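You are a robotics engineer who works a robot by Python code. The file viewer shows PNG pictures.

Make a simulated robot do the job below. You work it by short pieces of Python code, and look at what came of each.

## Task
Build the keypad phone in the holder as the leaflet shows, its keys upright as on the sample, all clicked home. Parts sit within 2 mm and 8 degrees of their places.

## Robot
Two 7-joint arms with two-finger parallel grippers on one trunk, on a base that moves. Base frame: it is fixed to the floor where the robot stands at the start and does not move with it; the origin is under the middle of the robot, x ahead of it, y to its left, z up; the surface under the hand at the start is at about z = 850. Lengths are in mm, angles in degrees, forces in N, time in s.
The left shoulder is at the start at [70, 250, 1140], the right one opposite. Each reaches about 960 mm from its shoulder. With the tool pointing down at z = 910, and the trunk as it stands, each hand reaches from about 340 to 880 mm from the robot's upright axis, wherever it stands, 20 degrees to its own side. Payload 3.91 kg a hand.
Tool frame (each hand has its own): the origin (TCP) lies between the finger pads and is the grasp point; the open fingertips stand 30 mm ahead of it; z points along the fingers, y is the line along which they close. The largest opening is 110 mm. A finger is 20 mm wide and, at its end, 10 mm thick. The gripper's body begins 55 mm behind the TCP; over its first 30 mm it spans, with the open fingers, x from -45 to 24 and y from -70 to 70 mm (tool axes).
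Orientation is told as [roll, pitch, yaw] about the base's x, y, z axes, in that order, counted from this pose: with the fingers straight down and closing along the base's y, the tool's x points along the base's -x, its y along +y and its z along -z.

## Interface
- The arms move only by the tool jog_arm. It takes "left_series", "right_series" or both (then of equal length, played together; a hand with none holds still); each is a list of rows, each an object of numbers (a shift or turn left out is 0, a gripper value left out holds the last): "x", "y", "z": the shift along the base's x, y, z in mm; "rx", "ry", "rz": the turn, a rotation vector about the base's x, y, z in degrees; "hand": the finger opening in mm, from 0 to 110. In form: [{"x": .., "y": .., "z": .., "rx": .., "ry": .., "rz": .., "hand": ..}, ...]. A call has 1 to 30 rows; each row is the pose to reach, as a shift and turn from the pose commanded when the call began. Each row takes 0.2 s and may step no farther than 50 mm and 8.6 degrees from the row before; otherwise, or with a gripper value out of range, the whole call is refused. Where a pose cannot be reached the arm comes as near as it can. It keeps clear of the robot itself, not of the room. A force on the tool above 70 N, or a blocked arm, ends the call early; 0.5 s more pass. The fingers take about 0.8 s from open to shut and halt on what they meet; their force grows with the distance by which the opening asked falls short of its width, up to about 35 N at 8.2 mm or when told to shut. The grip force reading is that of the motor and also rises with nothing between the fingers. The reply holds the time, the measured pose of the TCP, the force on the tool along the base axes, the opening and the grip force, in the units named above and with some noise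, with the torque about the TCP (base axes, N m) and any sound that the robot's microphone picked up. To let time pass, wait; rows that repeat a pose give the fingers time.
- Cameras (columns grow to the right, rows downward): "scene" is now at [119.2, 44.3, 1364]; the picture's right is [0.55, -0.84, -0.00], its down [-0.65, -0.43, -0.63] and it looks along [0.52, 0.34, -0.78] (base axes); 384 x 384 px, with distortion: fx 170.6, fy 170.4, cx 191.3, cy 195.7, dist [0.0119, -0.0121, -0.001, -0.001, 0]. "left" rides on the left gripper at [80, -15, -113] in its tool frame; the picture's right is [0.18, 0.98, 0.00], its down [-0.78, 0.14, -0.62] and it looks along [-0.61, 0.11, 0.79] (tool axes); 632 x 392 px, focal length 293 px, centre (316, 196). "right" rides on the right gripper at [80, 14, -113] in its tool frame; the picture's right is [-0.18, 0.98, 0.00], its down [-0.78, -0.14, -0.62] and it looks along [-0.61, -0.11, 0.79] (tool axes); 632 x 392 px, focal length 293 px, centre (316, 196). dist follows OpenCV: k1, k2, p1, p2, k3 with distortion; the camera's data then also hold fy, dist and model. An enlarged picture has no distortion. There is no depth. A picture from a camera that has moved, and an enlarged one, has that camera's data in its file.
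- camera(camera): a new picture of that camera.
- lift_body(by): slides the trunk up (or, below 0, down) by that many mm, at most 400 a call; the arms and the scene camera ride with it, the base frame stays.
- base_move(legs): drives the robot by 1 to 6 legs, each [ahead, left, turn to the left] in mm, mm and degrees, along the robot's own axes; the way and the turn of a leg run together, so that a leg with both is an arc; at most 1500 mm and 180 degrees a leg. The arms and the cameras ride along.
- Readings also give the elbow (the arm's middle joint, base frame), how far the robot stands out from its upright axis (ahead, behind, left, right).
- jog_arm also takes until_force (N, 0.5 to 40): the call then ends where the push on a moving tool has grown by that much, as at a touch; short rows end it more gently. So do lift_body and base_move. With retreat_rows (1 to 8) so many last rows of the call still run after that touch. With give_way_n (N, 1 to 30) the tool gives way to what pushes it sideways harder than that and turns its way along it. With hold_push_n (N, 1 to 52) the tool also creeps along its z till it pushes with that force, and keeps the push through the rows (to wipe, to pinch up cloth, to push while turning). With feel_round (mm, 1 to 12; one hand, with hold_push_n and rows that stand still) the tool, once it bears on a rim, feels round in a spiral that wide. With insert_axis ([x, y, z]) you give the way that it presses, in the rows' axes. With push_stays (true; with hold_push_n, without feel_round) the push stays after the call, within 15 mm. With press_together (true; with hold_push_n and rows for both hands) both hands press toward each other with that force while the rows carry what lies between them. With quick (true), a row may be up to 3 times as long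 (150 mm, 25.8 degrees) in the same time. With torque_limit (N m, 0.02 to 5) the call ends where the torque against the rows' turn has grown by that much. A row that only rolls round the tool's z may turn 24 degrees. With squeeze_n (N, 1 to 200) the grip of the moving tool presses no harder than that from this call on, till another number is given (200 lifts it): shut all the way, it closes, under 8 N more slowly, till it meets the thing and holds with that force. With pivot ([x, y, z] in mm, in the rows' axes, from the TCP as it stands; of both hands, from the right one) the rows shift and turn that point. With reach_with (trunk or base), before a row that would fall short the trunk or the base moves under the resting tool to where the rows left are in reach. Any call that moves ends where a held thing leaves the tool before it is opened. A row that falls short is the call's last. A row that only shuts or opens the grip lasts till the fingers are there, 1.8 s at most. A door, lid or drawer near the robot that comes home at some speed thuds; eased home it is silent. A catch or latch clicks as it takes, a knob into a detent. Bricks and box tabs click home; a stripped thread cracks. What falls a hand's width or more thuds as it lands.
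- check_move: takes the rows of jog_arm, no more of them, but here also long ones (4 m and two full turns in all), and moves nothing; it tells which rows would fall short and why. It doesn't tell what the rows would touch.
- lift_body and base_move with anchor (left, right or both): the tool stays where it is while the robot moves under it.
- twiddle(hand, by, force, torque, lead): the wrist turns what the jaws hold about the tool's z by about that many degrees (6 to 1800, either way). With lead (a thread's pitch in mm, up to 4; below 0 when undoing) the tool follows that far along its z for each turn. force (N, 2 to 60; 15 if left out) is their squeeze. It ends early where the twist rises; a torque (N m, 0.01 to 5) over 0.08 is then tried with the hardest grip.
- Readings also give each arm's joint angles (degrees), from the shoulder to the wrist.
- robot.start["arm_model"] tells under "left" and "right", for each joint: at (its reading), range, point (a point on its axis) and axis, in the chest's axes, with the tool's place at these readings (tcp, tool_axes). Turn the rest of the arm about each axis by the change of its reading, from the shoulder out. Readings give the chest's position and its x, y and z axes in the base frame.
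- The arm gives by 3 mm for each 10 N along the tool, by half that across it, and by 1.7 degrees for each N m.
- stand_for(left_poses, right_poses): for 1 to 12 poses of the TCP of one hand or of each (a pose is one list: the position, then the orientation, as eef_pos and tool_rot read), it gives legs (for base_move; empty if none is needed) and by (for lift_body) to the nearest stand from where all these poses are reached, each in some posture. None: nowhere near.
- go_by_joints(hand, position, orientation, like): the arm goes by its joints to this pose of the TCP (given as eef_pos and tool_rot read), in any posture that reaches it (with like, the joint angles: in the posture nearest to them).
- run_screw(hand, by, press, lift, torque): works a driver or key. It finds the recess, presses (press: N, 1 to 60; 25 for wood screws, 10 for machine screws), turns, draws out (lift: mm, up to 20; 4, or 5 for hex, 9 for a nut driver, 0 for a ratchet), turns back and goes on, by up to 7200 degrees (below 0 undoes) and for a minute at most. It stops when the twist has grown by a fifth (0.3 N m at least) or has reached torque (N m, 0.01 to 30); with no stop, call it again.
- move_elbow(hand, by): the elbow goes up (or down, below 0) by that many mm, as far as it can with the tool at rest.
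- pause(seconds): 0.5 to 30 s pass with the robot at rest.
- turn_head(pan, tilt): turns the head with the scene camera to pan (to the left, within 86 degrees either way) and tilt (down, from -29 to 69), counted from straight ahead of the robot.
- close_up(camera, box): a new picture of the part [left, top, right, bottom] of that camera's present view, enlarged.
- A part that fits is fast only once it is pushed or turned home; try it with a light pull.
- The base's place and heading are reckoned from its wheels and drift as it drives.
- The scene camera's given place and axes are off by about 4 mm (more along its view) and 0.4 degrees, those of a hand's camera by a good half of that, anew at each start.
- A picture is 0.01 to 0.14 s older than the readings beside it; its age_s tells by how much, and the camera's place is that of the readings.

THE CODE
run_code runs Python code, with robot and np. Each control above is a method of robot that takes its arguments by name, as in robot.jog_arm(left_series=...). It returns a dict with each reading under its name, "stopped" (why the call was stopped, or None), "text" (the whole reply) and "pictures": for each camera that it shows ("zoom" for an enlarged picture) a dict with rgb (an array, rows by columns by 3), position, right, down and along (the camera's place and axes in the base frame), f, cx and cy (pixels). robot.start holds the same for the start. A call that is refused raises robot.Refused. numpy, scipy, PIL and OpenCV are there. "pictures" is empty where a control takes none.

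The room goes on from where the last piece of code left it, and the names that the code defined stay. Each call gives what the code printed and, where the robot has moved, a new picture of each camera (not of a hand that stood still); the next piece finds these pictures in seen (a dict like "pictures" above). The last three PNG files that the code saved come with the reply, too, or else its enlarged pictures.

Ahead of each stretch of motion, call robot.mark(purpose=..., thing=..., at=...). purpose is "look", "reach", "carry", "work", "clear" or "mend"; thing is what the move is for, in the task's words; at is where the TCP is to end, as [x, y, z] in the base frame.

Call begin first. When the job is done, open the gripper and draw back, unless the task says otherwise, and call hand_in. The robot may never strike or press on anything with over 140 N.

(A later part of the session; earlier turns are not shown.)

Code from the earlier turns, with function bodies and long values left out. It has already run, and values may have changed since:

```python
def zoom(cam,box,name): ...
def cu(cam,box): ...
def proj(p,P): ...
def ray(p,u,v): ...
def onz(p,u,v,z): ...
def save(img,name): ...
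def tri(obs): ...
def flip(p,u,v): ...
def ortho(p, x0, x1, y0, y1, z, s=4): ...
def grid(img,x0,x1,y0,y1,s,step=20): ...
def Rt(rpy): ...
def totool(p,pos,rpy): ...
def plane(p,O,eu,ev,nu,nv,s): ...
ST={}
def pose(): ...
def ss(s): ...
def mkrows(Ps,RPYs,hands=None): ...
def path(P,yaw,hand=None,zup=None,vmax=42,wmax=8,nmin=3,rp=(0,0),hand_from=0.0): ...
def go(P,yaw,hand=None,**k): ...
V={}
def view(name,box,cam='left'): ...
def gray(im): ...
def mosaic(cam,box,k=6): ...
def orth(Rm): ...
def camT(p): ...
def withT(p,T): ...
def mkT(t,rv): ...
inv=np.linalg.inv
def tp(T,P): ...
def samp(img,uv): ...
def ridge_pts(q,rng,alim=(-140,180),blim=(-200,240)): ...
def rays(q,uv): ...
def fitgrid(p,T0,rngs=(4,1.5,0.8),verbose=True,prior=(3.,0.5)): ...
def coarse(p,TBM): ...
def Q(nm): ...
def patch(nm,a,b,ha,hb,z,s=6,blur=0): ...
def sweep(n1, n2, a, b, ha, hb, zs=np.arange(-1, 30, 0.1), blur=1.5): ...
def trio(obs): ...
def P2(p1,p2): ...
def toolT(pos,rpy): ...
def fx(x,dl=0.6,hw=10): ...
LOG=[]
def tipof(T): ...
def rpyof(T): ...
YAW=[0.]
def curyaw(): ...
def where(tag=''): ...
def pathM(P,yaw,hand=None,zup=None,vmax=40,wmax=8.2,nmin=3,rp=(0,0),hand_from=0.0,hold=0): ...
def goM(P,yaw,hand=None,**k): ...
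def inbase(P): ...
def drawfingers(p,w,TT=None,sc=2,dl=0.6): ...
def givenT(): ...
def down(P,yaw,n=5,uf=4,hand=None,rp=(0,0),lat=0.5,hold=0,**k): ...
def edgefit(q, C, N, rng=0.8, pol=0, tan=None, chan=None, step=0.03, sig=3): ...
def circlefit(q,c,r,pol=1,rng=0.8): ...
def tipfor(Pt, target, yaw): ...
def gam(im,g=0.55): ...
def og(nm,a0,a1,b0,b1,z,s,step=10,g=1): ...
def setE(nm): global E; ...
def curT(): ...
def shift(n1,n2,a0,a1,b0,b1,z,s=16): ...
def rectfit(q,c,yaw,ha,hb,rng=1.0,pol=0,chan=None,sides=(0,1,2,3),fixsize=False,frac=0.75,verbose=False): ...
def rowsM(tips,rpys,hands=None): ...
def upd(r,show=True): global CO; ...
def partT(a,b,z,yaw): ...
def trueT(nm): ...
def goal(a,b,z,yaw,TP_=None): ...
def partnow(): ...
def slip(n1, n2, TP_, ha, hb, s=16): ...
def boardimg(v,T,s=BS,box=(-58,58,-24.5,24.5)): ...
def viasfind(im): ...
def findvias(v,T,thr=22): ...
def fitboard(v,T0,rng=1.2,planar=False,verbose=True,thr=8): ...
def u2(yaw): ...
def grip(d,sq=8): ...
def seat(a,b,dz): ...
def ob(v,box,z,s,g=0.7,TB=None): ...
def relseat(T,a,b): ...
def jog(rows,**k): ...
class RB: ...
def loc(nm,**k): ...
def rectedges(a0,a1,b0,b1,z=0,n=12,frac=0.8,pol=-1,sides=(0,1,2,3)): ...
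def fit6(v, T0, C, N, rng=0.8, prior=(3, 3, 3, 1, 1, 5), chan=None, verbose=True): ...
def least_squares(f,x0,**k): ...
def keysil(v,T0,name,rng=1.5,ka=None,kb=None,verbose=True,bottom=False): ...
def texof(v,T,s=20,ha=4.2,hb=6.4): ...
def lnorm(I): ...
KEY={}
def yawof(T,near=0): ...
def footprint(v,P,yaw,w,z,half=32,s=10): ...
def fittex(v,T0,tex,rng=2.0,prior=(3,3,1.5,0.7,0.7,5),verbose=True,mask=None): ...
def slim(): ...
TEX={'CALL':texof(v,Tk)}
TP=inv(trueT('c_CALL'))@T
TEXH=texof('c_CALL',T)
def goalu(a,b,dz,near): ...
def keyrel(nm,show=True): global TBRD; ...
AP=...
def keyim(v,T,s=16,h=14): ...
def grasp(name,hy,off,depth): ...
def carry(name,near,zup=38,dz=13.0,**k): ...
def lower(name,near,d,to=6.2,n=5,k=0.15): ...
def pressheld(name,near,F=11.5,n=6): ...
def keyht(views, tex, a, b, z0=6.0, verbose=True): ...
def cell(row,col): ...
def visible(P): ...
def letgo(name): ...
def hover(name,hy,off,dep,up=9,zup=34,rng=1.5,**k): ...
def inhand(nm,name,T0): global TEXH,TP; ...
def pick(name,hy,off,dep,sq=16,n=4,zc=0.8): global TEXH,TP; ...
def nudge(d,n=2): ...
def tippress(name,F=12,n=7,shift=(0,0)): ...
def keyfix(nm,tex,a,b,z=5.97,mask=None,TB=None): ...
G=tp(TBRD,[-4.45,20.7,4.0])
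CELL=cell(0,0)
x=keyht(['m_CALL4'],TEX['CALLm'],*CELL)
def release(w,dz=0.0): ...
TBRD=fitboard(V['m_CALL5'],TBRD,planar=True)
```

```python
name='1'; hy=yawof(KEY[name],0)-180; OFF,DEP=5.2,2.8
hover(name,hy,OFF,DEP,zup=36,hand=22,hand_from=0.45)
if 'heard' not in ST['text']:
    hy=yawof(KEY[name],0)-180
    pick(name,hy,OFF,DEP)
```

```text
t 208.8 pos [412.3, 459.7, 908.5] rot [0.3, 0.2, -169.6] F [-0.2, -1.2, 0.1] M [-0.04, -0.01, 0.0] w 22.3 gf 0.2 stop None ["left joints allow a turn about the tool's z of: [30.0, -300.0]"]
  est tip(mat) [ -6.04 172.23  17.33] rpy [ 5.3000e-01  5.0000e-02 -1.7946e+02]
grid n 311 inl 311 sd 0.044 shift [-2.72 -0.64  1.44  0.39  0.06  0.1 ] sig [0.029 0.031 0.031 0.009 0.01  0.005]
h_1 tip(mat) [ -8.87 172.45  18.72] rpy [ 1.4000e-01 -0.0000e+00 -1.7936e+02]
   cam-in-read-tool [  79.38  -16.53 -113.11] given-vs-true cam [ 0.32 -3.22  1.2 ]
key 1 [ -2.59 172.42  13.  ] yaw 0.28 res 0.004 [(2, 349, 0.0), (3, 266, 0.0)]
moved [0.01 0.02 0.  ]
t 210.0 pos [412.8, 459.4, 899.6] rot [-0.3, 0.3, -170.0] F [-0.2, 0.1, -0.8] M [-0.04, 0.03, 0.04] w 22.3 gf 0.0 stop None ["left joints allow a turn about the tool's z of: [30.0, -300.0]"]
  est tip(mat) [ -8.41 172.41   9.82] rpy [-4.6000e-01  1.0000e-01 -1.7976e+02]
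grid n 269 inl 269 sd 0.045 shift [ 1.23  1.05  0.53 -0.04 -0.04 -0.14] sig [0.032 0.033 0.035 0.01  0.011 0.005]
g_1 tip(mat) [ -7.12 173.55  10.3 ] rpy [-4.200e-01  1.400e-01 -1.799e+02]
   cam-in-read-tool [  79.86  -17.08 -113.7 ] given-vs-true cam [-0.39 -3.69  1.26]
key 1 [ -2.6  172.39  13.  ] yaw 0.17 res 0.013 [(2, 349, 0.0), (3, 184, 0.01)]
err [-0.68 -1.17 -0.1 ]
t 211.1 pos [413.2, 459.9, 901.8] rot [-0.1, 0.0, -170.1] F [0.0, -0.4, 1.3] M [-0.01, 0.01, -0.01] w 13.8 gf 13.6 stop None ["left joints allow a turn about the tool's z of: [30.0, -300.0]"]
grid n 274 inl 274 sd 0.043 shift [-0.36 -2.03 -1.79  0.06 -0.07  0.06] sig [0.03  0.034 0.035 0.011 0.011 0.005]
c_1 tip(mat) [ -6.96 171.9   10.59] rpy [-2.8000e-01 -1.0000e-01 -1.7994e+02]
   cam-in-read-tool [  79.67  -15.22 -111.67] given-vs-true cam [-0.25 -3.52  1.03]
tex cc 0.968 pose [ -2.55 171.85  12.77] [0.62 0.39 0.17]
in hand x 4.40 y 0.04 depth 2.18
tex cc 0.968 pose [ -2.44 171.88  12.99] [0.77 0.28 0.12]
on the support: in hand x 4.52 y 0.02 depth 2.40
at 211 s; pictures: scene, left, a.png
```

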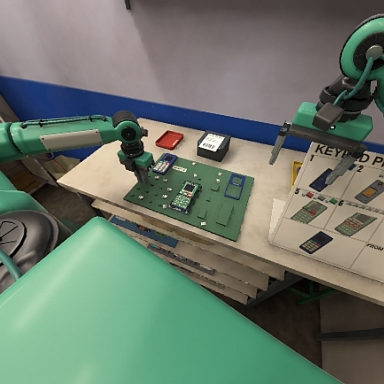

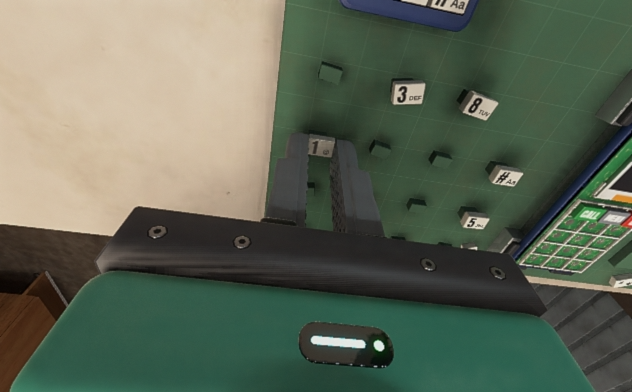

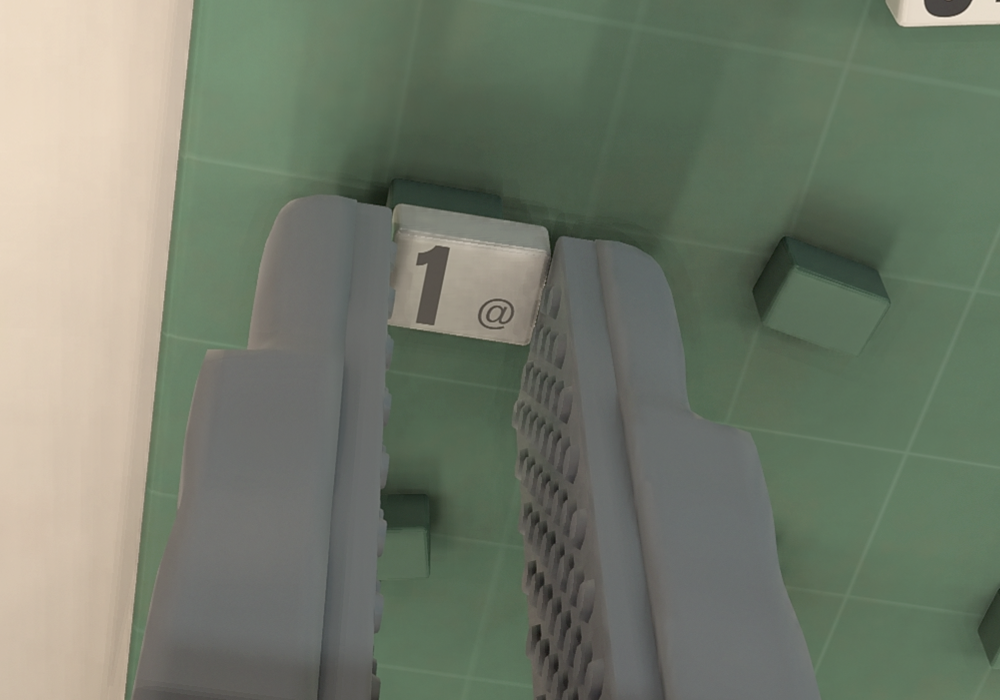

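```python
CELL=cell(1,0)
d,e,Tk=carry('1',-180,dz=13.5)
T=inhand('s_1','1',trueT('s_1')@TP); relseat(T,*CELL)
```

```text
t 213.7 pos [420.5, 294.3, 918.6] rot [0.3, 0.4, -170.6] F [-0.2, 0.2, -0.1] M [0.02, -0.01, 0.02] w 13.7 gf 13.0 stop None ['left_mean force: [0.35, -0.34, 0.01]', 'right_mean force: [-0.37, -0.25, -0.72]', "left joints allow a turn about the tool's z of: [60.0, -270.0]"]
  est tip(mat) [-27.84   7.23  26.93] rpy [1.2000e-01 3.0000e-01 1.7956e+02]
grid n 505 inl 505 sd 0.043 shift [ 1.68 -0.12  1.75  0.06  0.17  0.04] sig [0.022 0.016 0.014 0.003 0.007 0.002]
s_1 tip(mat) [-26.59   7.22  28.89] rpy [6.000e-02 1.300e-01 1.796e+02]
   cam-in-read-tool [  80.24  -15.25 -112.62] given-vs-true cam [-1.33 -3.37  0.45]
board n 61 px 0.14 pose [-5.6  -9.47 19.96] [-0.03  0.01 -0.14]
tex cc 0.982 pose [-22.16   7.15  31.11] [ 0.23  0.13 -0.25]
   part vs seat: d [-0.38  0.22 11.16] rot [ 0.27  0.12 -0.11]
   part vs seat: d [-0.29  0.24 11.36] rot [ 0.46  0.05 -0.2 ]
tex cc 0.972 pose [-22.14   7.16  31.16] [ 0.32  0.14 -0.26]
in hand x 4.46 y 0.03 depth 2.26
   part vs seat: d [-0.35  0.23 11.21] rot [ 0.35  0.13 -0.13]
at 214 s; pictures: scene, left, a.png
```

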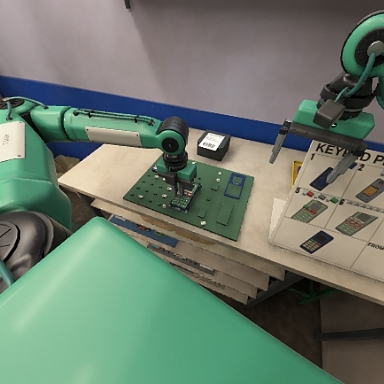

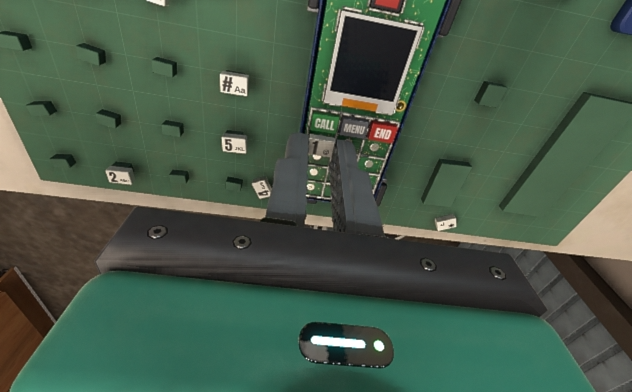

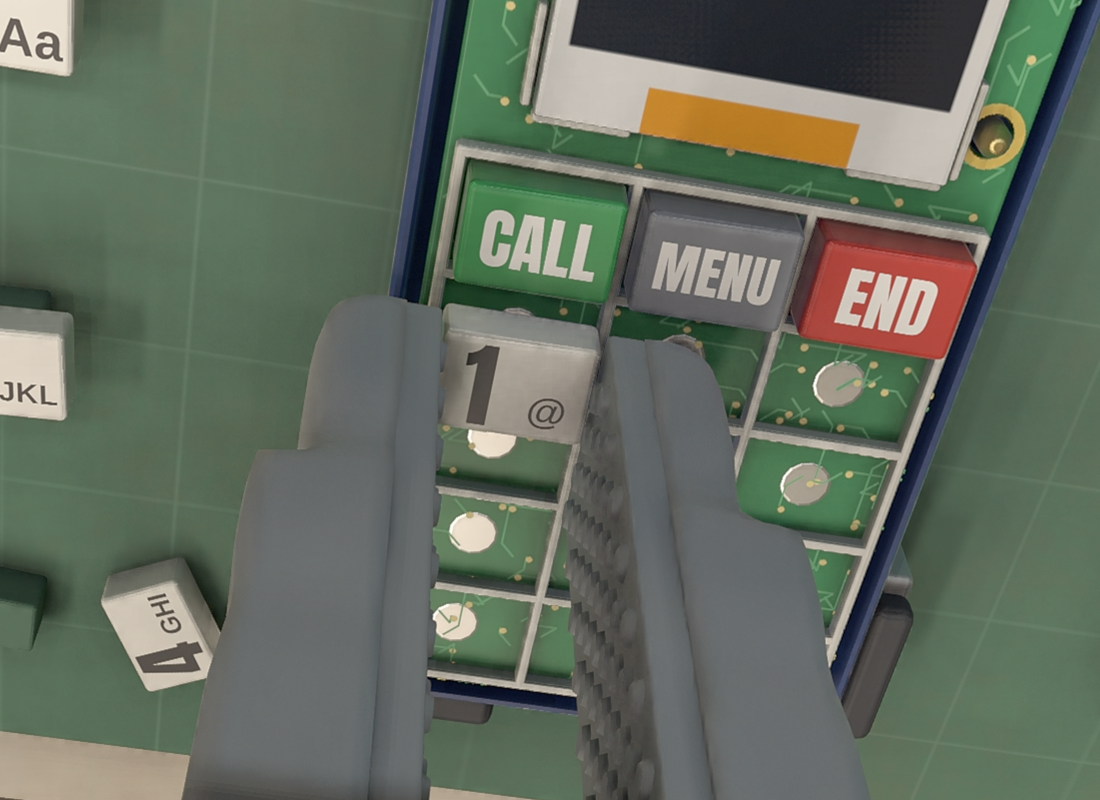

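```python
def pressheld(name,near,F=11.5,n=6):
    robot.mark(purpose='work',thing=name+' key',at=inbase(goalu(*CELL,6,near)[0]))
    r=upd(robot.jog_arm(left_series=[{'hand':0}]*n,hold_push_n=F,squeeze_n=19))
    loc('p_'+name)
    d,e,Tk=keyrel('p_'+name); print('tip in board',tp(inv(TBRD),tipof(curT())).round(2))
    return 'snap' in r['text'],d
d,e,Tk=lower('1',-180,d,to=6.5)
if d[2]<7.6 and np.abs(d[:2]).max()<0.6:
    print(pressheld('1',-180))
```

```text
t 215.1 pos [421.1, 293.7, 914.8] rot [0.5, 0.3, -170.3] F [-0.4, 0.0, -0.6] M [-0.02, 0.01, 0.03] w 13.7 gf 13.0 stop None ["left joints allow a turn about the tool's z of: [60.0, -270.0]"]
  est tip(mat) [-26.17   6.44  25.09] rpy [2.600e-01 3.000e-02 1.799e+02]
grid n 501 inl 501 sd 0.044 shift [ 0.28  0.8   1.67 -0.09 -0.11 -0.03] sig [0.022 0.017 0.015 0.003 0.007 0.002]
i_1 tip(mat) [-25.63   7.07  26.63] rpy [3.5000e-01 1.4000e-01 1.7986e+02]
   cam-in-read-tool [  81.88  -15.14 -113.91] given-vs-true cam [ 0.05 -4.31  0.09]
board n 59 px 0.16 pose [-4.82 -9.53 19.96] [-0.03  0.01 -0.15]
tex cc 0.999 pose [-21.17   7.04  28.9 ] [0.05 0.13 0.02]
   part vs seat: d [-0.17  0.16  8.95] rot [0.08 0.13 0.17]
   part vs seat: d [-0.17  0.16  8.95] rot [0.07 0.12 0.15]
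at 215 s; pictures: scene, a.png
```

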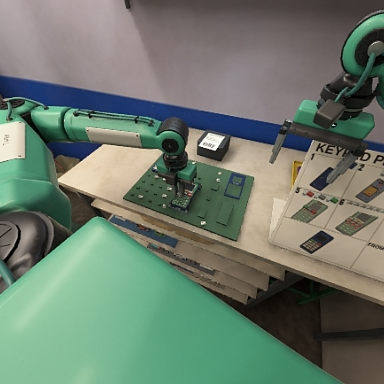

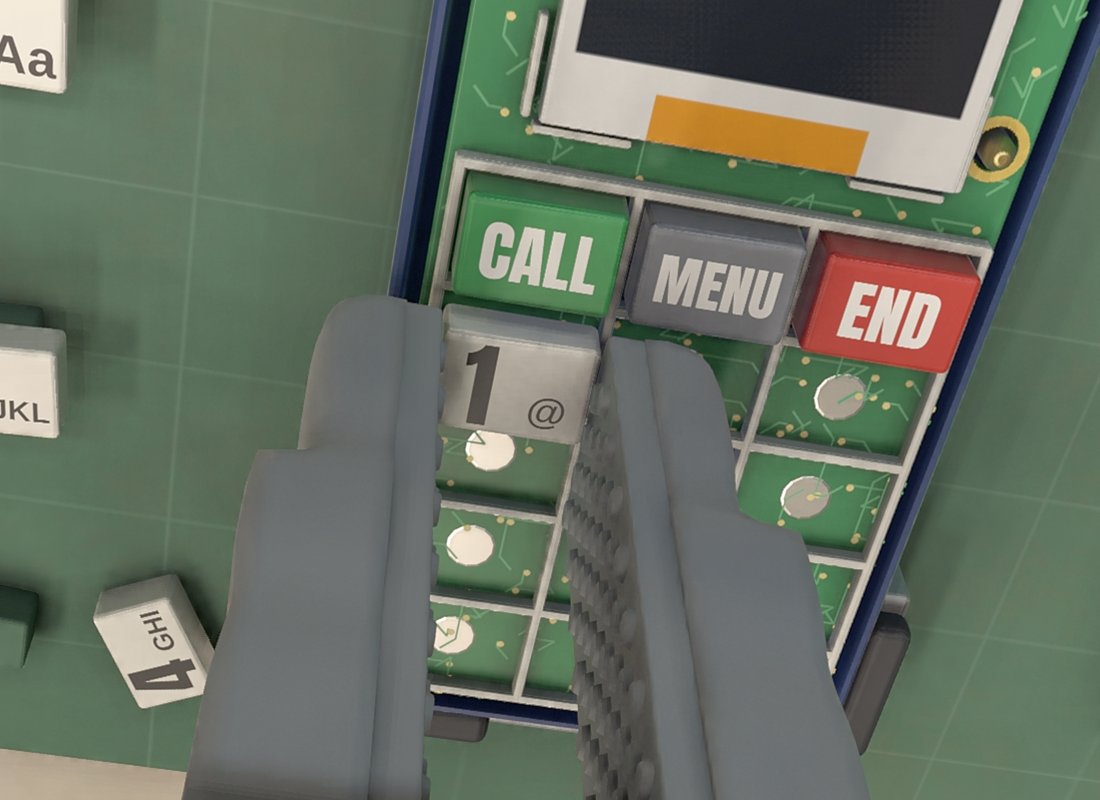

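```python
TBs=fitboard(V['s_1'],TBRD,planar=False); TBi=fitboard(V['i_1'],TBRD,planar=False)
save(np.hstack([ob('s_1',(-25,50,-30,30),3,12,TB=TBs),ob('i_1',(-25,50,-30,30),3,12,TB=TBi)]),'a')
for n,c in (('CALL',0),('MENU',1),('END',2)):
    print(n,end=' '); keyfix('i_1',TEX[n],*cell(0,c))
print(V['s_1']['chest'],V['i_1']['chest'],V['s_1']['j'],V['i_1']['j'])
```

```text
board n 61 px 0.11 pose [-5.61 -9.48 19.91] [-0.05  0.01 -0.14]
board n 59 px 0.10 pose [-4.83 -9.54 19.9 ] [-0.06 -0.   -0.15]
CALL i_1 da 0.04 db 0.05 yaw 0.50 cc 0.993
MENU i_1 da -0.01 db 0.09 yaw 0.40 cc 0.992
END i_1 da -0.00 db -0.07 yaw -0.10 cc 0.995
[4.4, 0.6, 1116.5] [4.4, 0.7, 1116.5] [95.2, 68.6, -96.8, 132.4, 89.5, -86.9, -106.8] [94.8, 68.7, -96.9, 132.2, 89.3, -86.5, -106.8]
at 215 s; pictures: a.png
```

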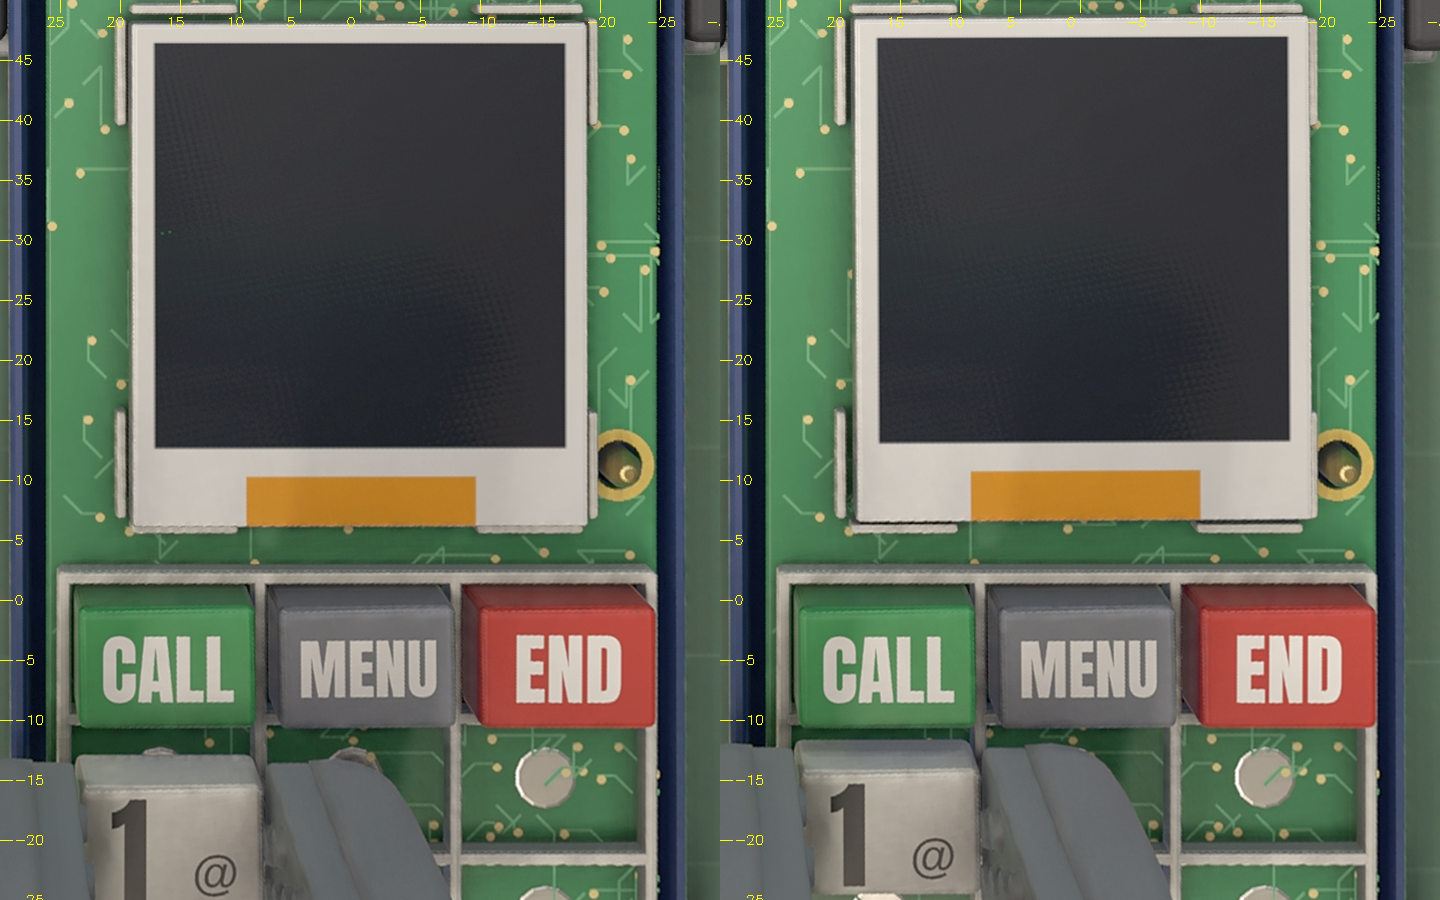

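```python
for n in ['5','#']:
    keysil('s_1',KEY[n],n); keysil('i_1',KEY[n],n)
for nm in LOG[-12:]:
    v=V[nm]; Tm=camT(v)@inv(v['T']); print(nm,Tm[:3,3].round(2),v['chest'],tipof(trueT(nm)).round(2))
```

```text
key 5 [-38.99  58.32  13.  ] yaw 3.15 res 0.004 [(1, 503, 0.0), (2, 422, 0.01)]
key 5 [-39.   58.3  13. ] yaw 3.12 res 0.008 [(1, 527, 0.0), (2, 466, 0.01)]
key # [-2.   58.58 13.  ] yaw 0.45 res 0.006 [(1, 545, 0.0), (2, 523, -0.0)]
key # [-2.   58.59 13.  ] yaw 0.67 res 0.006 [(1, 564, -0.0), (2, 546, -0.0)]
h_1 [448.43 290.77 856.4 ] [3.4, 1.0, 1120.4] [ -8.87 172.45  18.72]
h_1b [447.25 288.21 856.06] [3.9, 2.3, 1118.6] [ -9.22 172.61  18.15]
m_CALL [447.7  292.38 857.29] [4.1, 1.6, 1117.8] [-7.48  9.9  32.75]
m_CALL2 [449.81 290.92 856.11] [4.1, 1.8, 1117.8] [-9.02 10.91 23.92]
m_CALL3 [450.13 291.26 856.83] [4.2, 1.7, 1117.8] [-9.67 11.24 23.69]
m_CALL4 [450.32 291.41 856.63] [2.8, 1.1, 1115.9] [-9.89 11.1  22.65]
m_CALL5 [450.6  291.2  857.03] [3.7, 2.2, 1116.2] [-11.1   11.63  24.3 ]
h_1 [448.43 290.77 856.4 ] [3.4, 1.0, 1120.4] [ -8.87 172.45  18.72]
g_1 [447.38 290.18 856.54] [3.5, 1.0, 1120.4] [ -7.12 173.55  10.3 ]
c_1 [447.81 290.44 856.14] [3.4, 1.0, 1120.4] [ -6.96 171.9   10.59]
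s_1 [446.87 290.1  856.16] [4.4, 0.6, 1116.5] [-26.59   7.22  28.89]
i_1 [448.24 289.67 855.78] [4.4, 0.7, 1116.5] [-25.63   7.07  26.63]
at 215 s; pictures: none, as the robot has not moved
```

```python
d,e,Tk=lower('1',-180,d,to=6.6,n=3,k=0.5)
if d[2]<7.6 and np.abs(d[:2]).max()<0.6:
    print(pressheld('1',-180))
```

```text
t 216.1 pos [422.3, 295.0, 914.6] rot [0.5, 0.4, -170.3] F [-0.2, -0.4, 0.4] M [-0.03, -0.02, 0.01] w 13.7 gf 13.0 stop None ["left joints allow a turn about the tool's z of: [60.0, -270.0]"]
  est tip(mat) [-24.17   8.15  26.43] rpy [  0.35   0.24 179.86]
grid n 484 inl 484 sd 0.043 shift [-1.7  -0.88 -1.92 -0.01  0.08  0.  ] sig [0.022 0.017 0.015 0.003 0.007 0.002]
i_1 tip(mat) [-26.07   7.24  24.62] rpy [3.6000e-01 1.6000e-01 1.7986e+02]
   cam-in-read-tool [  78.78  -14.29 -112.98] given-vs-true cam [-1.34 -4.28  1.07]
board n 57 px 0.20 pose [-5.03 -9.5  19.96] [-0.03  0.01 -0.08]
tex cc 0.999 pose [-21.62   7.21  26.89] [0.01 0.08 0.03]
   part vs seat: d [-0.39  0.33  6.94] rot [0.04 0.08 0.11]
   part vs seat: d [-0.39  0.33  6.94] rot [0.06 0.1  0.09]
t 217.5 pos [422.0, 294.3, 913.0] rot [0.3, 1.0, -170.3] F [1.1, 2.1, 9.5] M [0.1, -0.08, -0.02] w 13.4 gf 16.9 stop None ['left_mean force: [-0.19, 0.69, 8.44]', 'right_mean force: [0.17, 0.14, 0.13]', "left joints allow a turn about the tool's z of: [60.0, -280.0]", 'heard: snap']
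grid n 477 inl 477 sd 0.042 shift [ 0.24  0.27 -0.49 -0.05 -0.06  0.01] sig [0.021 0.016 0.014 0.003 0.007 0.002]
p_1 tip(mat) [-25.79   6.84  22.47] rpy [  0.21   0.82 179.87]
   cam-in-read-tool [  79.28  -14.3  -111.81] given-vs-true cam [-1.02 -4.54  0.35]
board n 56 px 0.22 pose [-5.01 -9.54 19.96] [-0.03  0.01 -0.08]
tex cc 0.996 pose [-21.44   6.82  25.49] [-0.27  0.3   0.11]
   part vs seat: d [-0.23 -0.03  5.54] rot [-0.24  0.3   0.19]
   part vs seat: d [-0.15 -0.04  4.84] rot [ 0.2  -0.56  0.09]
tip in board [-20.8   16.35   2.52]
(True, array([-0.22509706, -0.03275616,  5.54314172]))
at 218 s; pictures: scene, left, a.png
```

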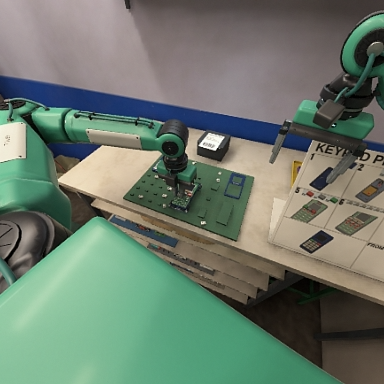

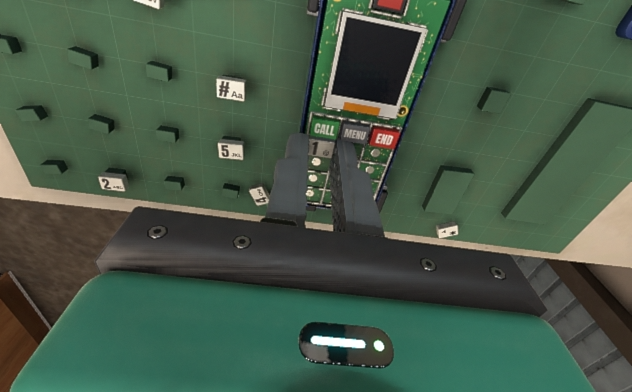

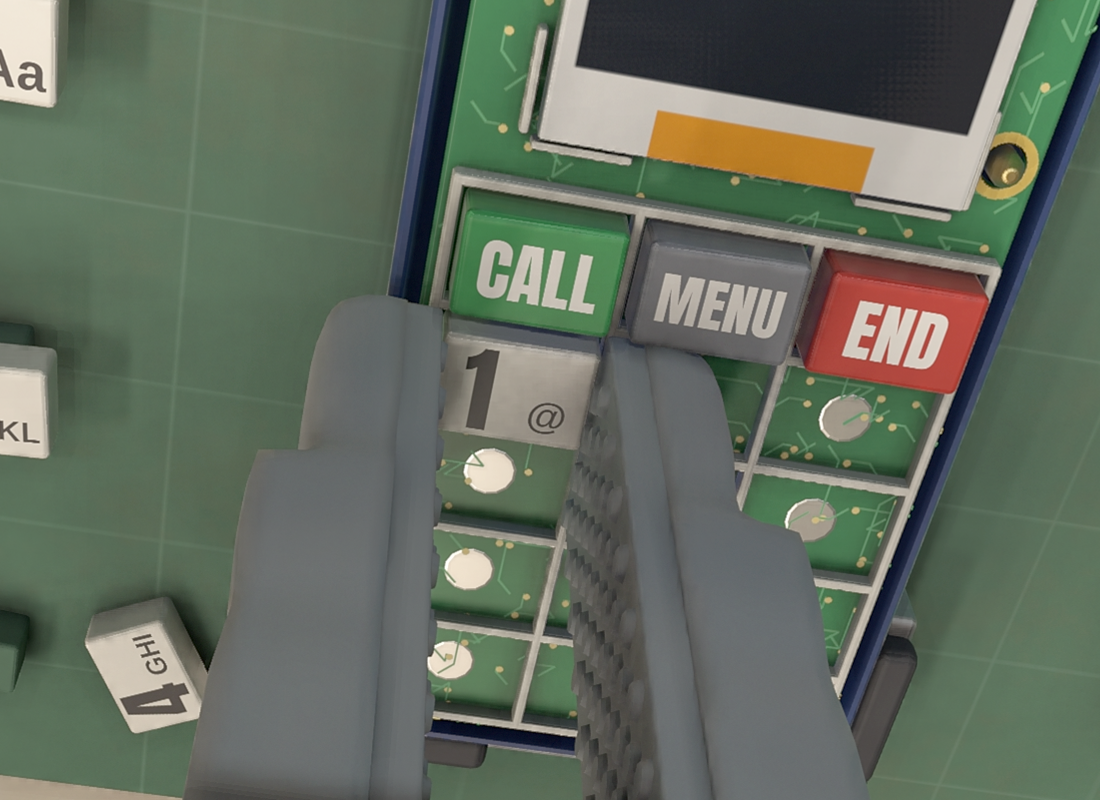

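```python
def letgo(name,dz=0.1,back=1.2):
    robot.mark(purpose='clear',thing=name+' key',at=inbase(tipof(curT())+[0,0,10]))
    T0=curT(); p0=tipof(T0); r0=rpyof(T0); w=round(ST['left_grip_width']+8.6,1)
    p1=p0+[0,0,dz]
    rows=rowsM([p1,p1,p1,p1+[-back,0,2.0]],[r0]*4,[None,None,w,None])
    return upd(robot.jog_arm(left_series=rows))
KEY['3']=keysil('h_1',partT(*AP['3']),'3',rng=2.0)
KEY['2']=keysil('s_1',partT(*AP['2']),'2',rng=2.0)
r=letgo('1')
assert 'pop' not in r['text']
name='3'; hy=yawof(KEY[name],0)-180; OFF,DEP=5.6,2.6
hover(name,hy,OFF,DEP,zup=35)
```

```text
key 3 [ 34.68 134.91  13.  ] yaw 12.07 res 0.006 [(2, 496, 0.0), (3, 476, 0.0)]
key 2 [-76.33 134.08  13.  ] yaw 1.44 res 0.004 [(1, 448, 0.0), (2, 394, 0.01)]
t 218.9 pos [421.5, 293.6, 914.9] rot [0.4, 0.7, -170.3] F [-0.4, 0.0, 0.6] M [-0.02, -0.03, 0.03] w 21.8 gf 0.1 stop None ["left joints allow a turn about the tool's z of: [60.0, -270.0]"]
t 220.9 pos [454.1, 428.4, 907.7] rot [0.1, 0.2, -158.2] F [-0.1, 1.0, 0.5] M [0.0, 0.02, -0.03] w 21.8 gf 0.0 stop None ["left joints allow a turn about the tool's z of: [50.0, -290.0]"]
  est tip(mat) [ 28.3  133.63  17.2 ] rpy [-3.0000e-02  5.0000e-02 -1.6803e+02]
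grid n 325 inl 325 sd 0.043 shift [ 0.81  1.19  1.4  -0.03  0.17  0.  ] sig [0.029 0.03  0.023 0.008 0.009 0.005]
h_3 tip(mat) [ 28.67 134.74  18.85] rpy [-3.0000e-02 -1.3000e-01 -1.6802e+02]
   cam-in-read-tool [  81.3   -15.48 -112.74] given-vs-true cam [ 0.47 -4.52  0.13]
key 3 [ 34.67 134.87  13.  ] yaw 11.91 res 0.008 [(2, 338, 0.0), (3, 261, -0.0)]
moved [-0.01 -0.04  0.  ]
at 221 s; pictures: scene, left, a.png
```

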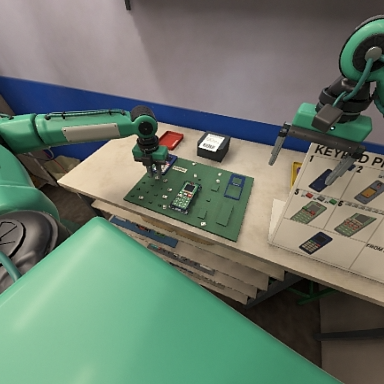

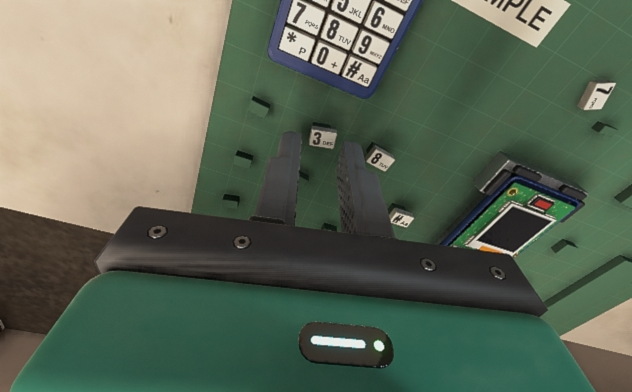

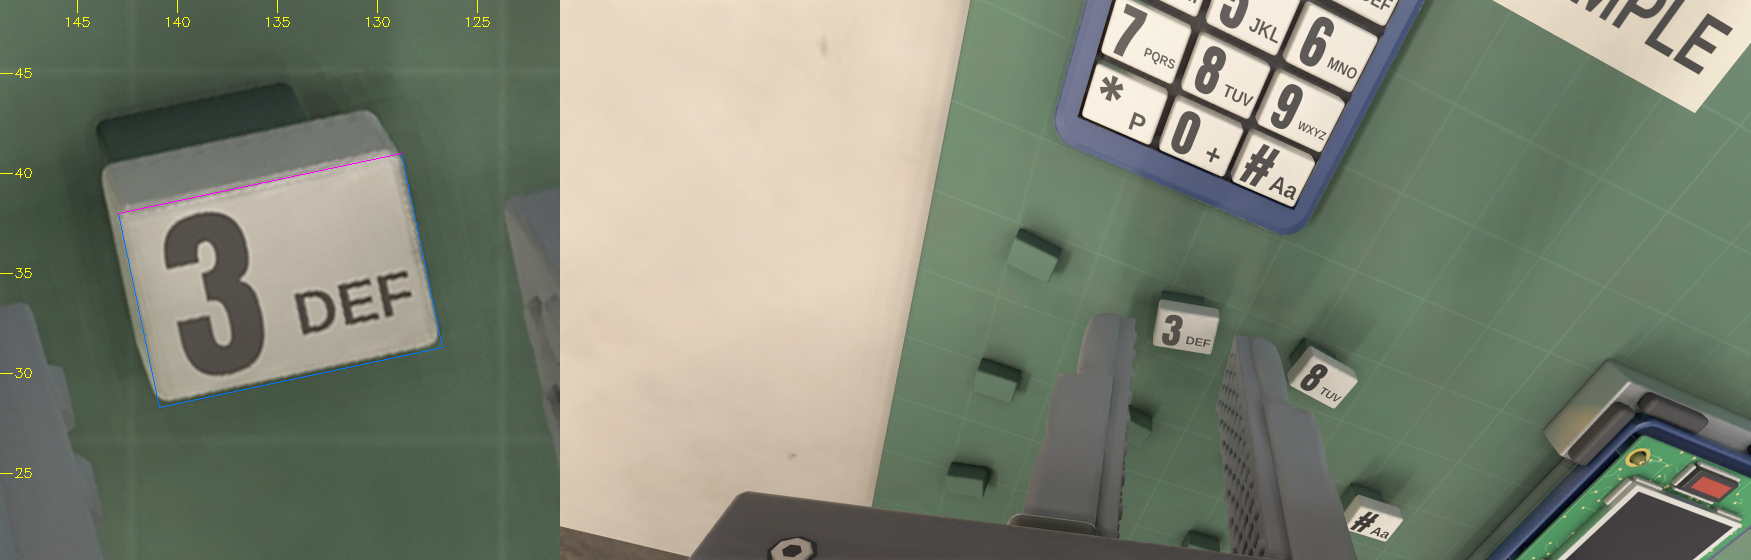

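```python
_hover=hover
def hover(name,hy,off,dep,up=9,**k):
    global HERR
    Gc=grasp(name,hy,off,dep)+[0,0,up]
    _hover(name,hy,off,dep,up=up,**k); HERR=tipof(curT())-Gc; print('hover err',HERR.round(2))
def pick(name,hy,off,dep,sq=18,n=4,zc=0.75):
    global TP,TEXH
    G=grasp(name,hy,off,dep)
    down(G+0.45*HERR,hy,n=n,uf=3.5,lat=.3,hold=1)
    assert ST['stopped'] is None,'touched'
    loc('g_'+name); K0=KEY[name]; K=keysil('g_'+name,K0,name)
    assert np.linalg.norm(K[:3,3]-K0[:3,3])<0.5,'key moved'
    KEY[name]=K; TEX[name]=texof('g_'+name,K)
    G=grasp(name,hy,off,dep); e=G-tipof(curT()); print('err',e.round(2))
    assert np.abs(e).max()<2.5
    el=e@u2(hy+90); ea=e@u2(hy)
    d=0.7*el*u2(hy+90)*(abs(el)>0.3)+0.7*ea*u2(hy)*(abs(ea)>0.5)+np.array([0,0,zc*e[2]*(abs(e[2])>0.25)])
    grip(d,sq)
    loc('c_'+name)
    T=inhand('c_'+name,name,K)
    if T[2,3]<K[2,3]-0.05:
        T,cc=fittex('c_'+name,K,TEX[name],prior=(3,3,0.04,.5,.5,5)); TP=inv(trueT('c_'+name))@T; TEXH=texof('c_'+name,T)
        print('on the support: in hand x %.2f y %.2f depth %.2f'%(TP[0,3],TP[1,3],30-TP[2,3]))
    save(gam(V['c_'+name]['rgb'][600:1300,1100:2100],0.7),'a')
def carry(name,near,zup=39,dz=13.8,**k):
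    global HERR
    P,y,rp=goalu(*CELL,dz,near)
    robot.mark(purpose='carry',thing=name+' key',at=inbase(goalu(*CELL,6,near)[0]))
    goM(P,y,zup=zup,hold=2,wmax=8.5,nmin=7,**k)
    loc('s_'+name); HERR=tipof(curT())-P; print('hover err',HERR.round(2))
    return keyrel('s_'+name)
def lower(name,near,to=6.5,n=5,k=0.45,da=0.0):
    P,y,rp=goalu(CELL[0]+da,CELL[1],to,near)
    down(P+k*HERR,y,n=n,uf=3.0,lat=.25,rp=rp,hold=1)
    loc('i_'+name)
    return keyrel('i_'+name)
HERR=tipof(curT())-(grasp(name,hy,OFF,DEP)+[0,0,9]); print(HERR)
hy=yawof(KEY[name],0)-180
pick(name,hy,OFF,DEP)
```

```text
[-0.52408557  1.02544241 -0.55242476]
t 222.1 pos [454.6, 428.2, 899.2] rot [0.2, 0.2, -158.2] F [-0.8, 0.4, -0.7] M [0.01, 0.01, -0.04] w 21.8 gf 0.0 stop None ["left joints allow a turn about the tool's z of: [50.0, -290.0]"]
  est tip(mat) [ 29.09 134.41  10.34] rpy [ 7.0000e-02 -1.3000e-01 -1.6802e+02]
grid n 303 inl 303 sd 0.041 shift [-0.5  -0.6  -0.72  0.08 -0.03 -0.02] sig [0.028 0.028 0.022 0.008 0.009 0.005]
g_3 tip(mat) [ 28.66 134.05   9.54] rpy [-1.0000e-02 -8.0000e-02 -1.6804e+02]
   cam-in-read-tool [  81.69  -15.45 -111.57] given-vs-true cam [ 1.42 -3.86 -0.32]
key 3 [ 34.68 134.85  13.  ] yaw 11.99 res 0.013 [(2, 318, -0.01), (3, 221, -0.0)]
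err [ 0.54 -0.36  0.86]
t 223.2 pos [453.9, 426.7, 899.6] rot [0.2, 0.3, -158.2] F [0.8, 0.1, -0.4] M [0.03, 0.03, -0.01] w 13.7 gf 16.7 stop None ["left joints allow a turn about the tool's z of: [50.0, -290.0]"]
grid n 310 inl 310 sd 0.043 shift [ 1.15  0.97  0.42 -0.03 -0.02  0.02] sig [0.029 0.03  0.024 0.009 0.01  0.005]
c_3 tip(mat) [ 28.97 133.56  10.35] rpy [ 3.0000e-02  3.0000e-02 -1.6802e+02]
   cam-in-read-tool [  81.95  -15.32 -113.53] given-vs-true cam [ 0.55 -4.91  1.21]
tex cc 0.967 pose [ 34.51 134.74  13.19] [-0.12 -0.58 12.07]
in hand x 5.66 y 0.00 depth 2.83
at 223 s; pictures: scene, left, a.png
```

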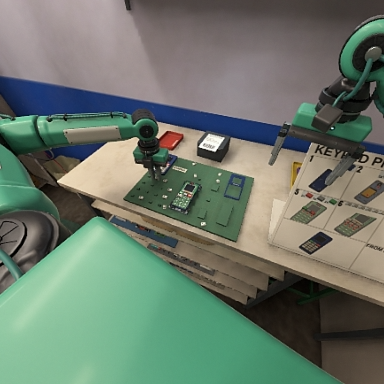

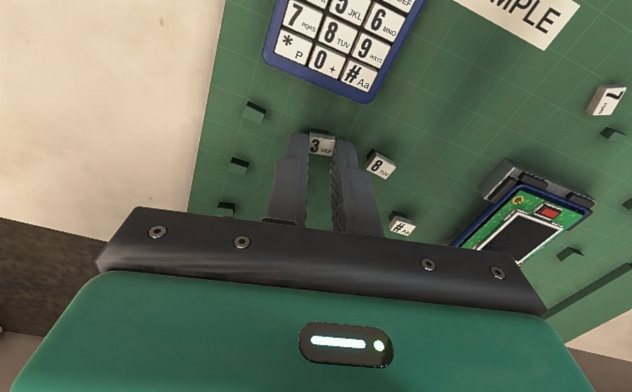

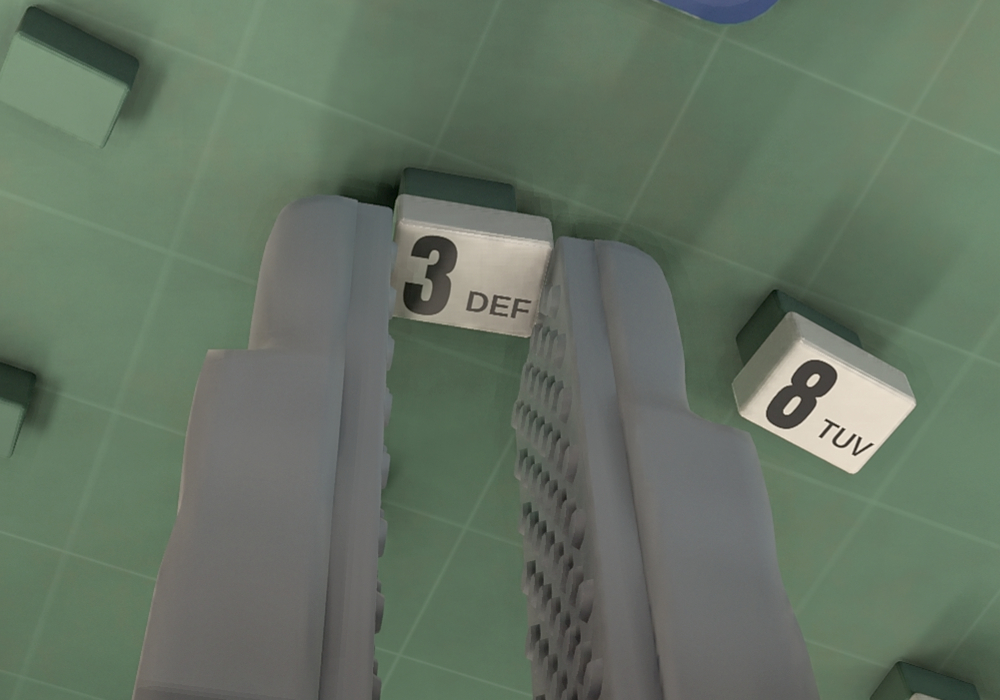

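```python
print(ST['t'],ST['left_grip_width'],ST['left_finger_force'],LOG[-4:],YAW,CELL)
loc('c_3b')
T,cc=fittex('c_3b',trueT('c_3b')@TP,TEXH,prior=(1,1,.5,.7,.7,3)); print((inv(trueT('c_3b'))@T)[:3,3].round(2),TP[:3,3].round(2))
save(gam(V['c_3b']['rgb'][600:1300,1100:2100],0.7),'a')
```

```text
223.2 13.7 16.7 ['p_1', 'h_3', 'g_3', 'c_3'] [np.float64(-168.0893398298194)] (-16.23, 16.36)
grid n 310 inl 310 sd 0.043 shift [-0.01  0.01 -0.   -0.   -0.    0.  ] sig [0.03  0.03  0.024 0.009 0.01  0.005]
c_3b tip(mat) [ 28.97 133.56  10.35] rpy [ 3.0000e-02  3.0000e-02 -1.6802e+02]
   cam-in-read-tool [  81.95  -15.32 -113.53] given-vs-true cam [ 0.56 -4.92  1.21]
tex cc 1.000 pose [ 34.51 134.74  13.2 ] [-0.11 -0.58 12.07]
[ 5.67 -0.   27.16] [ 5.66  0.   27.17]
at 223 s; pictures: a.png
```

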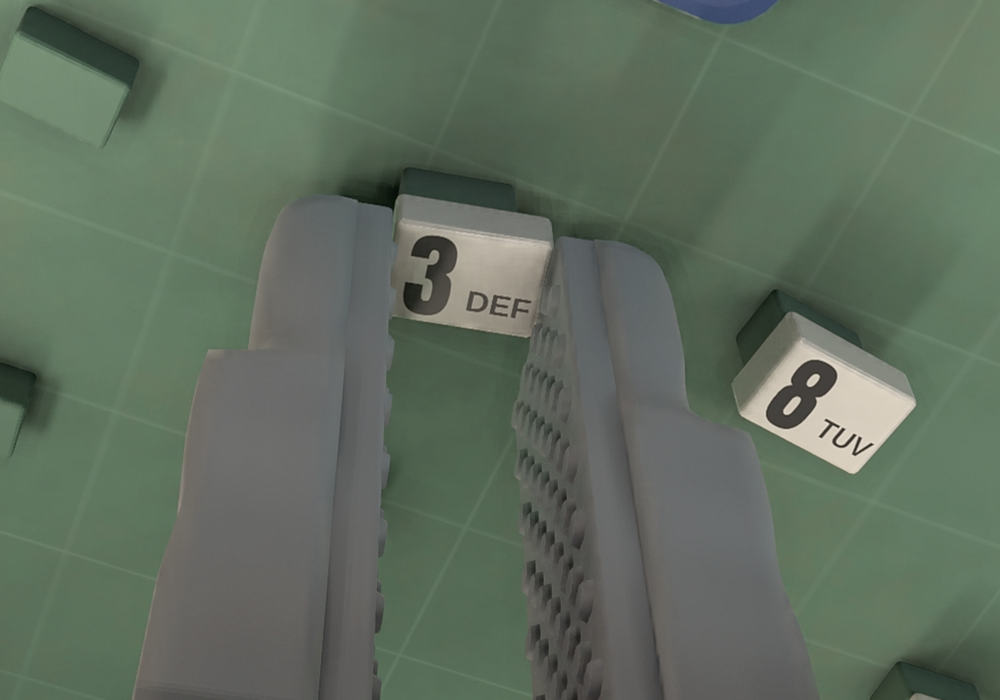

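```python
CELL=cell(1,2)
d,e,Tk=carry('3',-180,dz=14.3,zup=40)
T=inhand('s_3','3',trueT('s_3')@TP); relseat(T,*CELL)
print('1',end=' '); keyfix('s_3',TEX['1'],*cell(1,0))
```

```text
t 225.9 pos [426.2, 261.5, 923.1] rot [0.4, 0.2, -170.5] F [-0.2, 0.6, 0.2] M [-0.01, -0.01, -0.01] w 13.7 gf 16.8 stop None ['left_mean force: [0.12, -0.07, -0.37]', 'right_mean force: [-0.21, 0.02, 0.06]', "left joints allow a turn about the tool's z of: [70.0, -270.0]"]
  est tip(mat) [-26.44 -24.68  33.84] rpy [ 2.9000e-01 -1.0000e-01  1.7968e+02]
grid n 462 inl 462 sd 0.043 shift [-0.79 -1.2  -1.58  0.08 -0.05 -0.  ] sig [0.025 0.019 0.016 0.004 0.008 0.002]
s_3 tip(mat) [-27.11 -25.67  32.16] rpy [ 2.1000e-01 -5.0000e-02  1.7968e+02]
   cam-in-read-tool [  79.89  -15.02 -111.13] given-vs-true cam [-1.22 -4.17  0.14]
hover err [-0.16  0.17  0.67]
board n 62 px 0.11 pose [-4.8  -9.4  19.96] [-0.03  0.01 -0.14]
tex cc 0.966 pose [-21.29 -25.67  35.25] [-0.08 -0.43 -0.35]
   part vs seat: d [-0.23  0.04 15.29] rot [-0.05 -0.44 -0.21]
   part vs seat: d [-0.38  0.02 15.02] rot [-0.27 -0.51 -0.08]
tex cc 0.974 pose [-21.3  -25.67  35.24] [-0.15 -0.55 -0.3 ]
in hand x 5.80 y -0.02 depth 3.09
   part vs seat: d [-0.24  0.04 15.27] rot [-0.11 -0.56 -0.16]
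1 s_3 da -0.06 db 0.01 yaw 0.05 cc 0.997
at 226 s; pictures: scene, left, a.png
```

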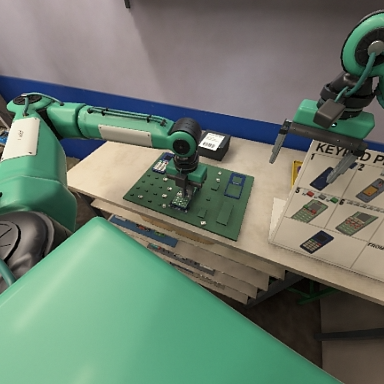

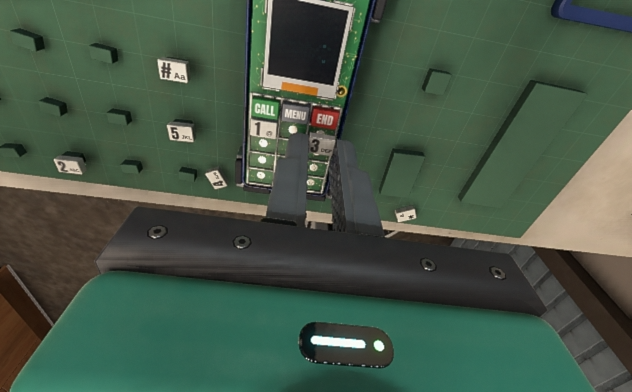

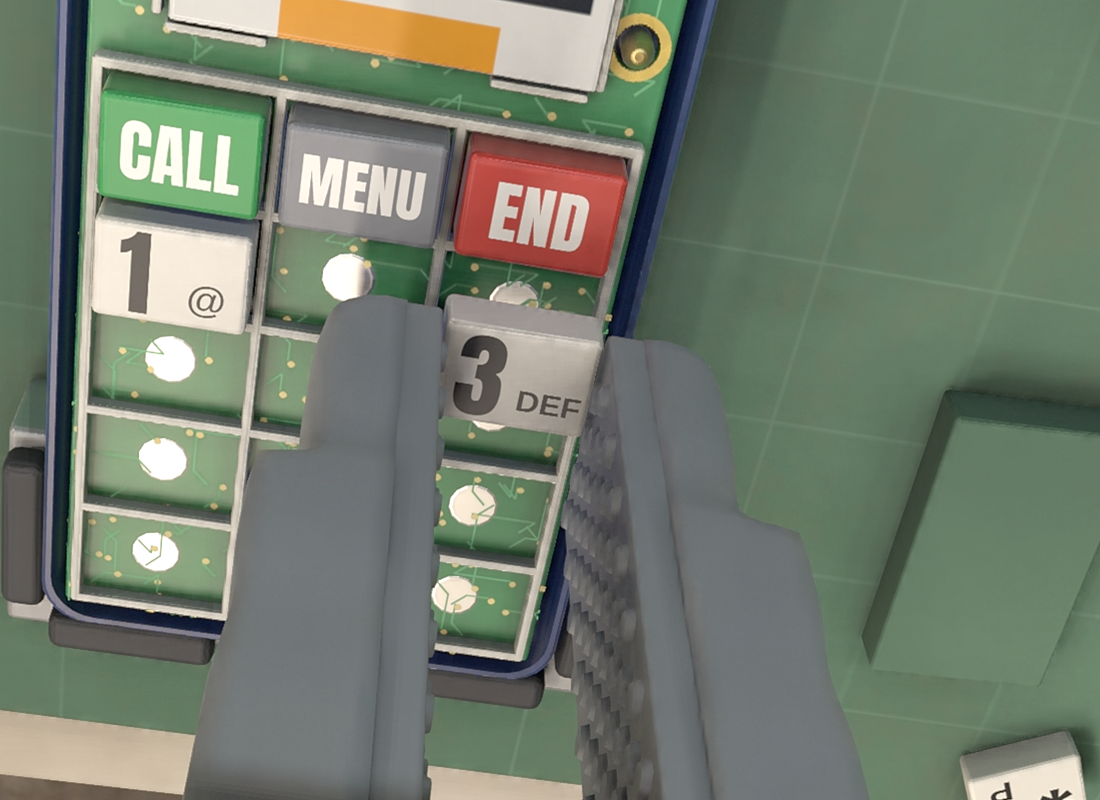

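```python
def lower(name,near,to=6.5,n=5,k=0.45,da=0.0):
    P,y,rp=goalu(CELL[0]+da,CELL[1],to,near)
    down(P+k*HERR,y,n=n,uf=3.0,lat=.25,rp=(0.4*rp[0],0.4*rp[1]),hold=1)
    loc('i_'+name)
    return keyrel('i_'+name)
d,e,Tk=lower('3',-180,n=6)
if d[2]<7.6 and np.abs(d[:2]).max()<0.6:
    print(pressheld('3',-180))
```

```text
t 227.5 pos [426.6, 260.6, 914.2] rot [-0.1, -0.1, -170.5] F [-0.3, -0.1, 0.4] M [0.0, 0.0, 0.02] w 13.7 gf 16.5 stop None ["left joints allow a turn about the tool's z of: [70.0, -270.0]"]
  est tip(mat) [-27.06 -26.34  23.26] rpy [ -0.29  -0.35 179.68]
grid n 429 inl 429 sd 0.043 shift [-0.53  0.28  1.14 -0.07 -0.06 -0.01] sig [0.023 0.019 0.016 0.004 0.008 0.002]
i_3 tip(mat) [-27.44 -26.24  24.33] rpy [ -0.22  -0.29 179.68]
   cam-in-read-tool [  79.05  -15.73 -112.31] given-vs-true cam [-1.49 -3.71  0.19]
board n 59 px 0.13 pose [-5.05 -9.74 19.96] [-0.03  0.01 -0.04]
tex cc 0.999 pose [-21.66 -26.27  27.32] [ 0.31 -0.28 -0.32]
   part vs seat: d [-0.36 -0.18  7.35] rot [ 0.35 -0.28 -0.28]
   part vs seat: d [-0.32 -0.18  7.42] rot [ 0.31 -0.32 -0.27]
t 228.9 pos [426.3, 260.9, 912.6] rot [0.0, 0.1, -170.5] F [-1.7, -0.4, 9.9] M [0.0, -0.02, 0.04] w 13.7 gf 17.1 stop None ['left_mean force: [-0.48, -0.32, 9.08]', 'right_mean force: [0.12, 0.34, 0.01]', "left joints allow a turn about the tool's z of: [70.0, -270.0]", 'heard: snap']
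grid n 428 inl 428 sd 0.042 shift [ 0.71 -0.36 -0.59  0.05  0.05 -0.01] sig [0.022 0.018 0.015 0.004 0.007 0.002]
p_3 tip(mat) [-27.02 -26.16  22.2 ] rpy [-1.7000e-01 -1.4000e-01  1.7967e+02]
   cam-in-read-tool [  79.76  -14.97 -113.36] given-vs-true cam [-1.48 -4.12  1.82]
board n 58 px 0.20 pose [-5.11 -9.75 19.96] [-0.03  0.01 -0.03]
tex cc 0.998 pose [-21.33 -26.19  25.98] [ 0.06 -0.21 -0.24]
   part vs seat: d [ 0.02 -0.09  6.01] rot [ 0.09 -0.22 -0.21]
   part vs seat: d [ 0.14 -0.08  5.3 ] rot [ 0.27 -0.46 -0.28]
tip in board [-21.9  -16.42   2.23]
(True, array([ 0.01508784, -0.08818142,  6.01428339]))
at 229 s; pictures: scene, left, a.png
```

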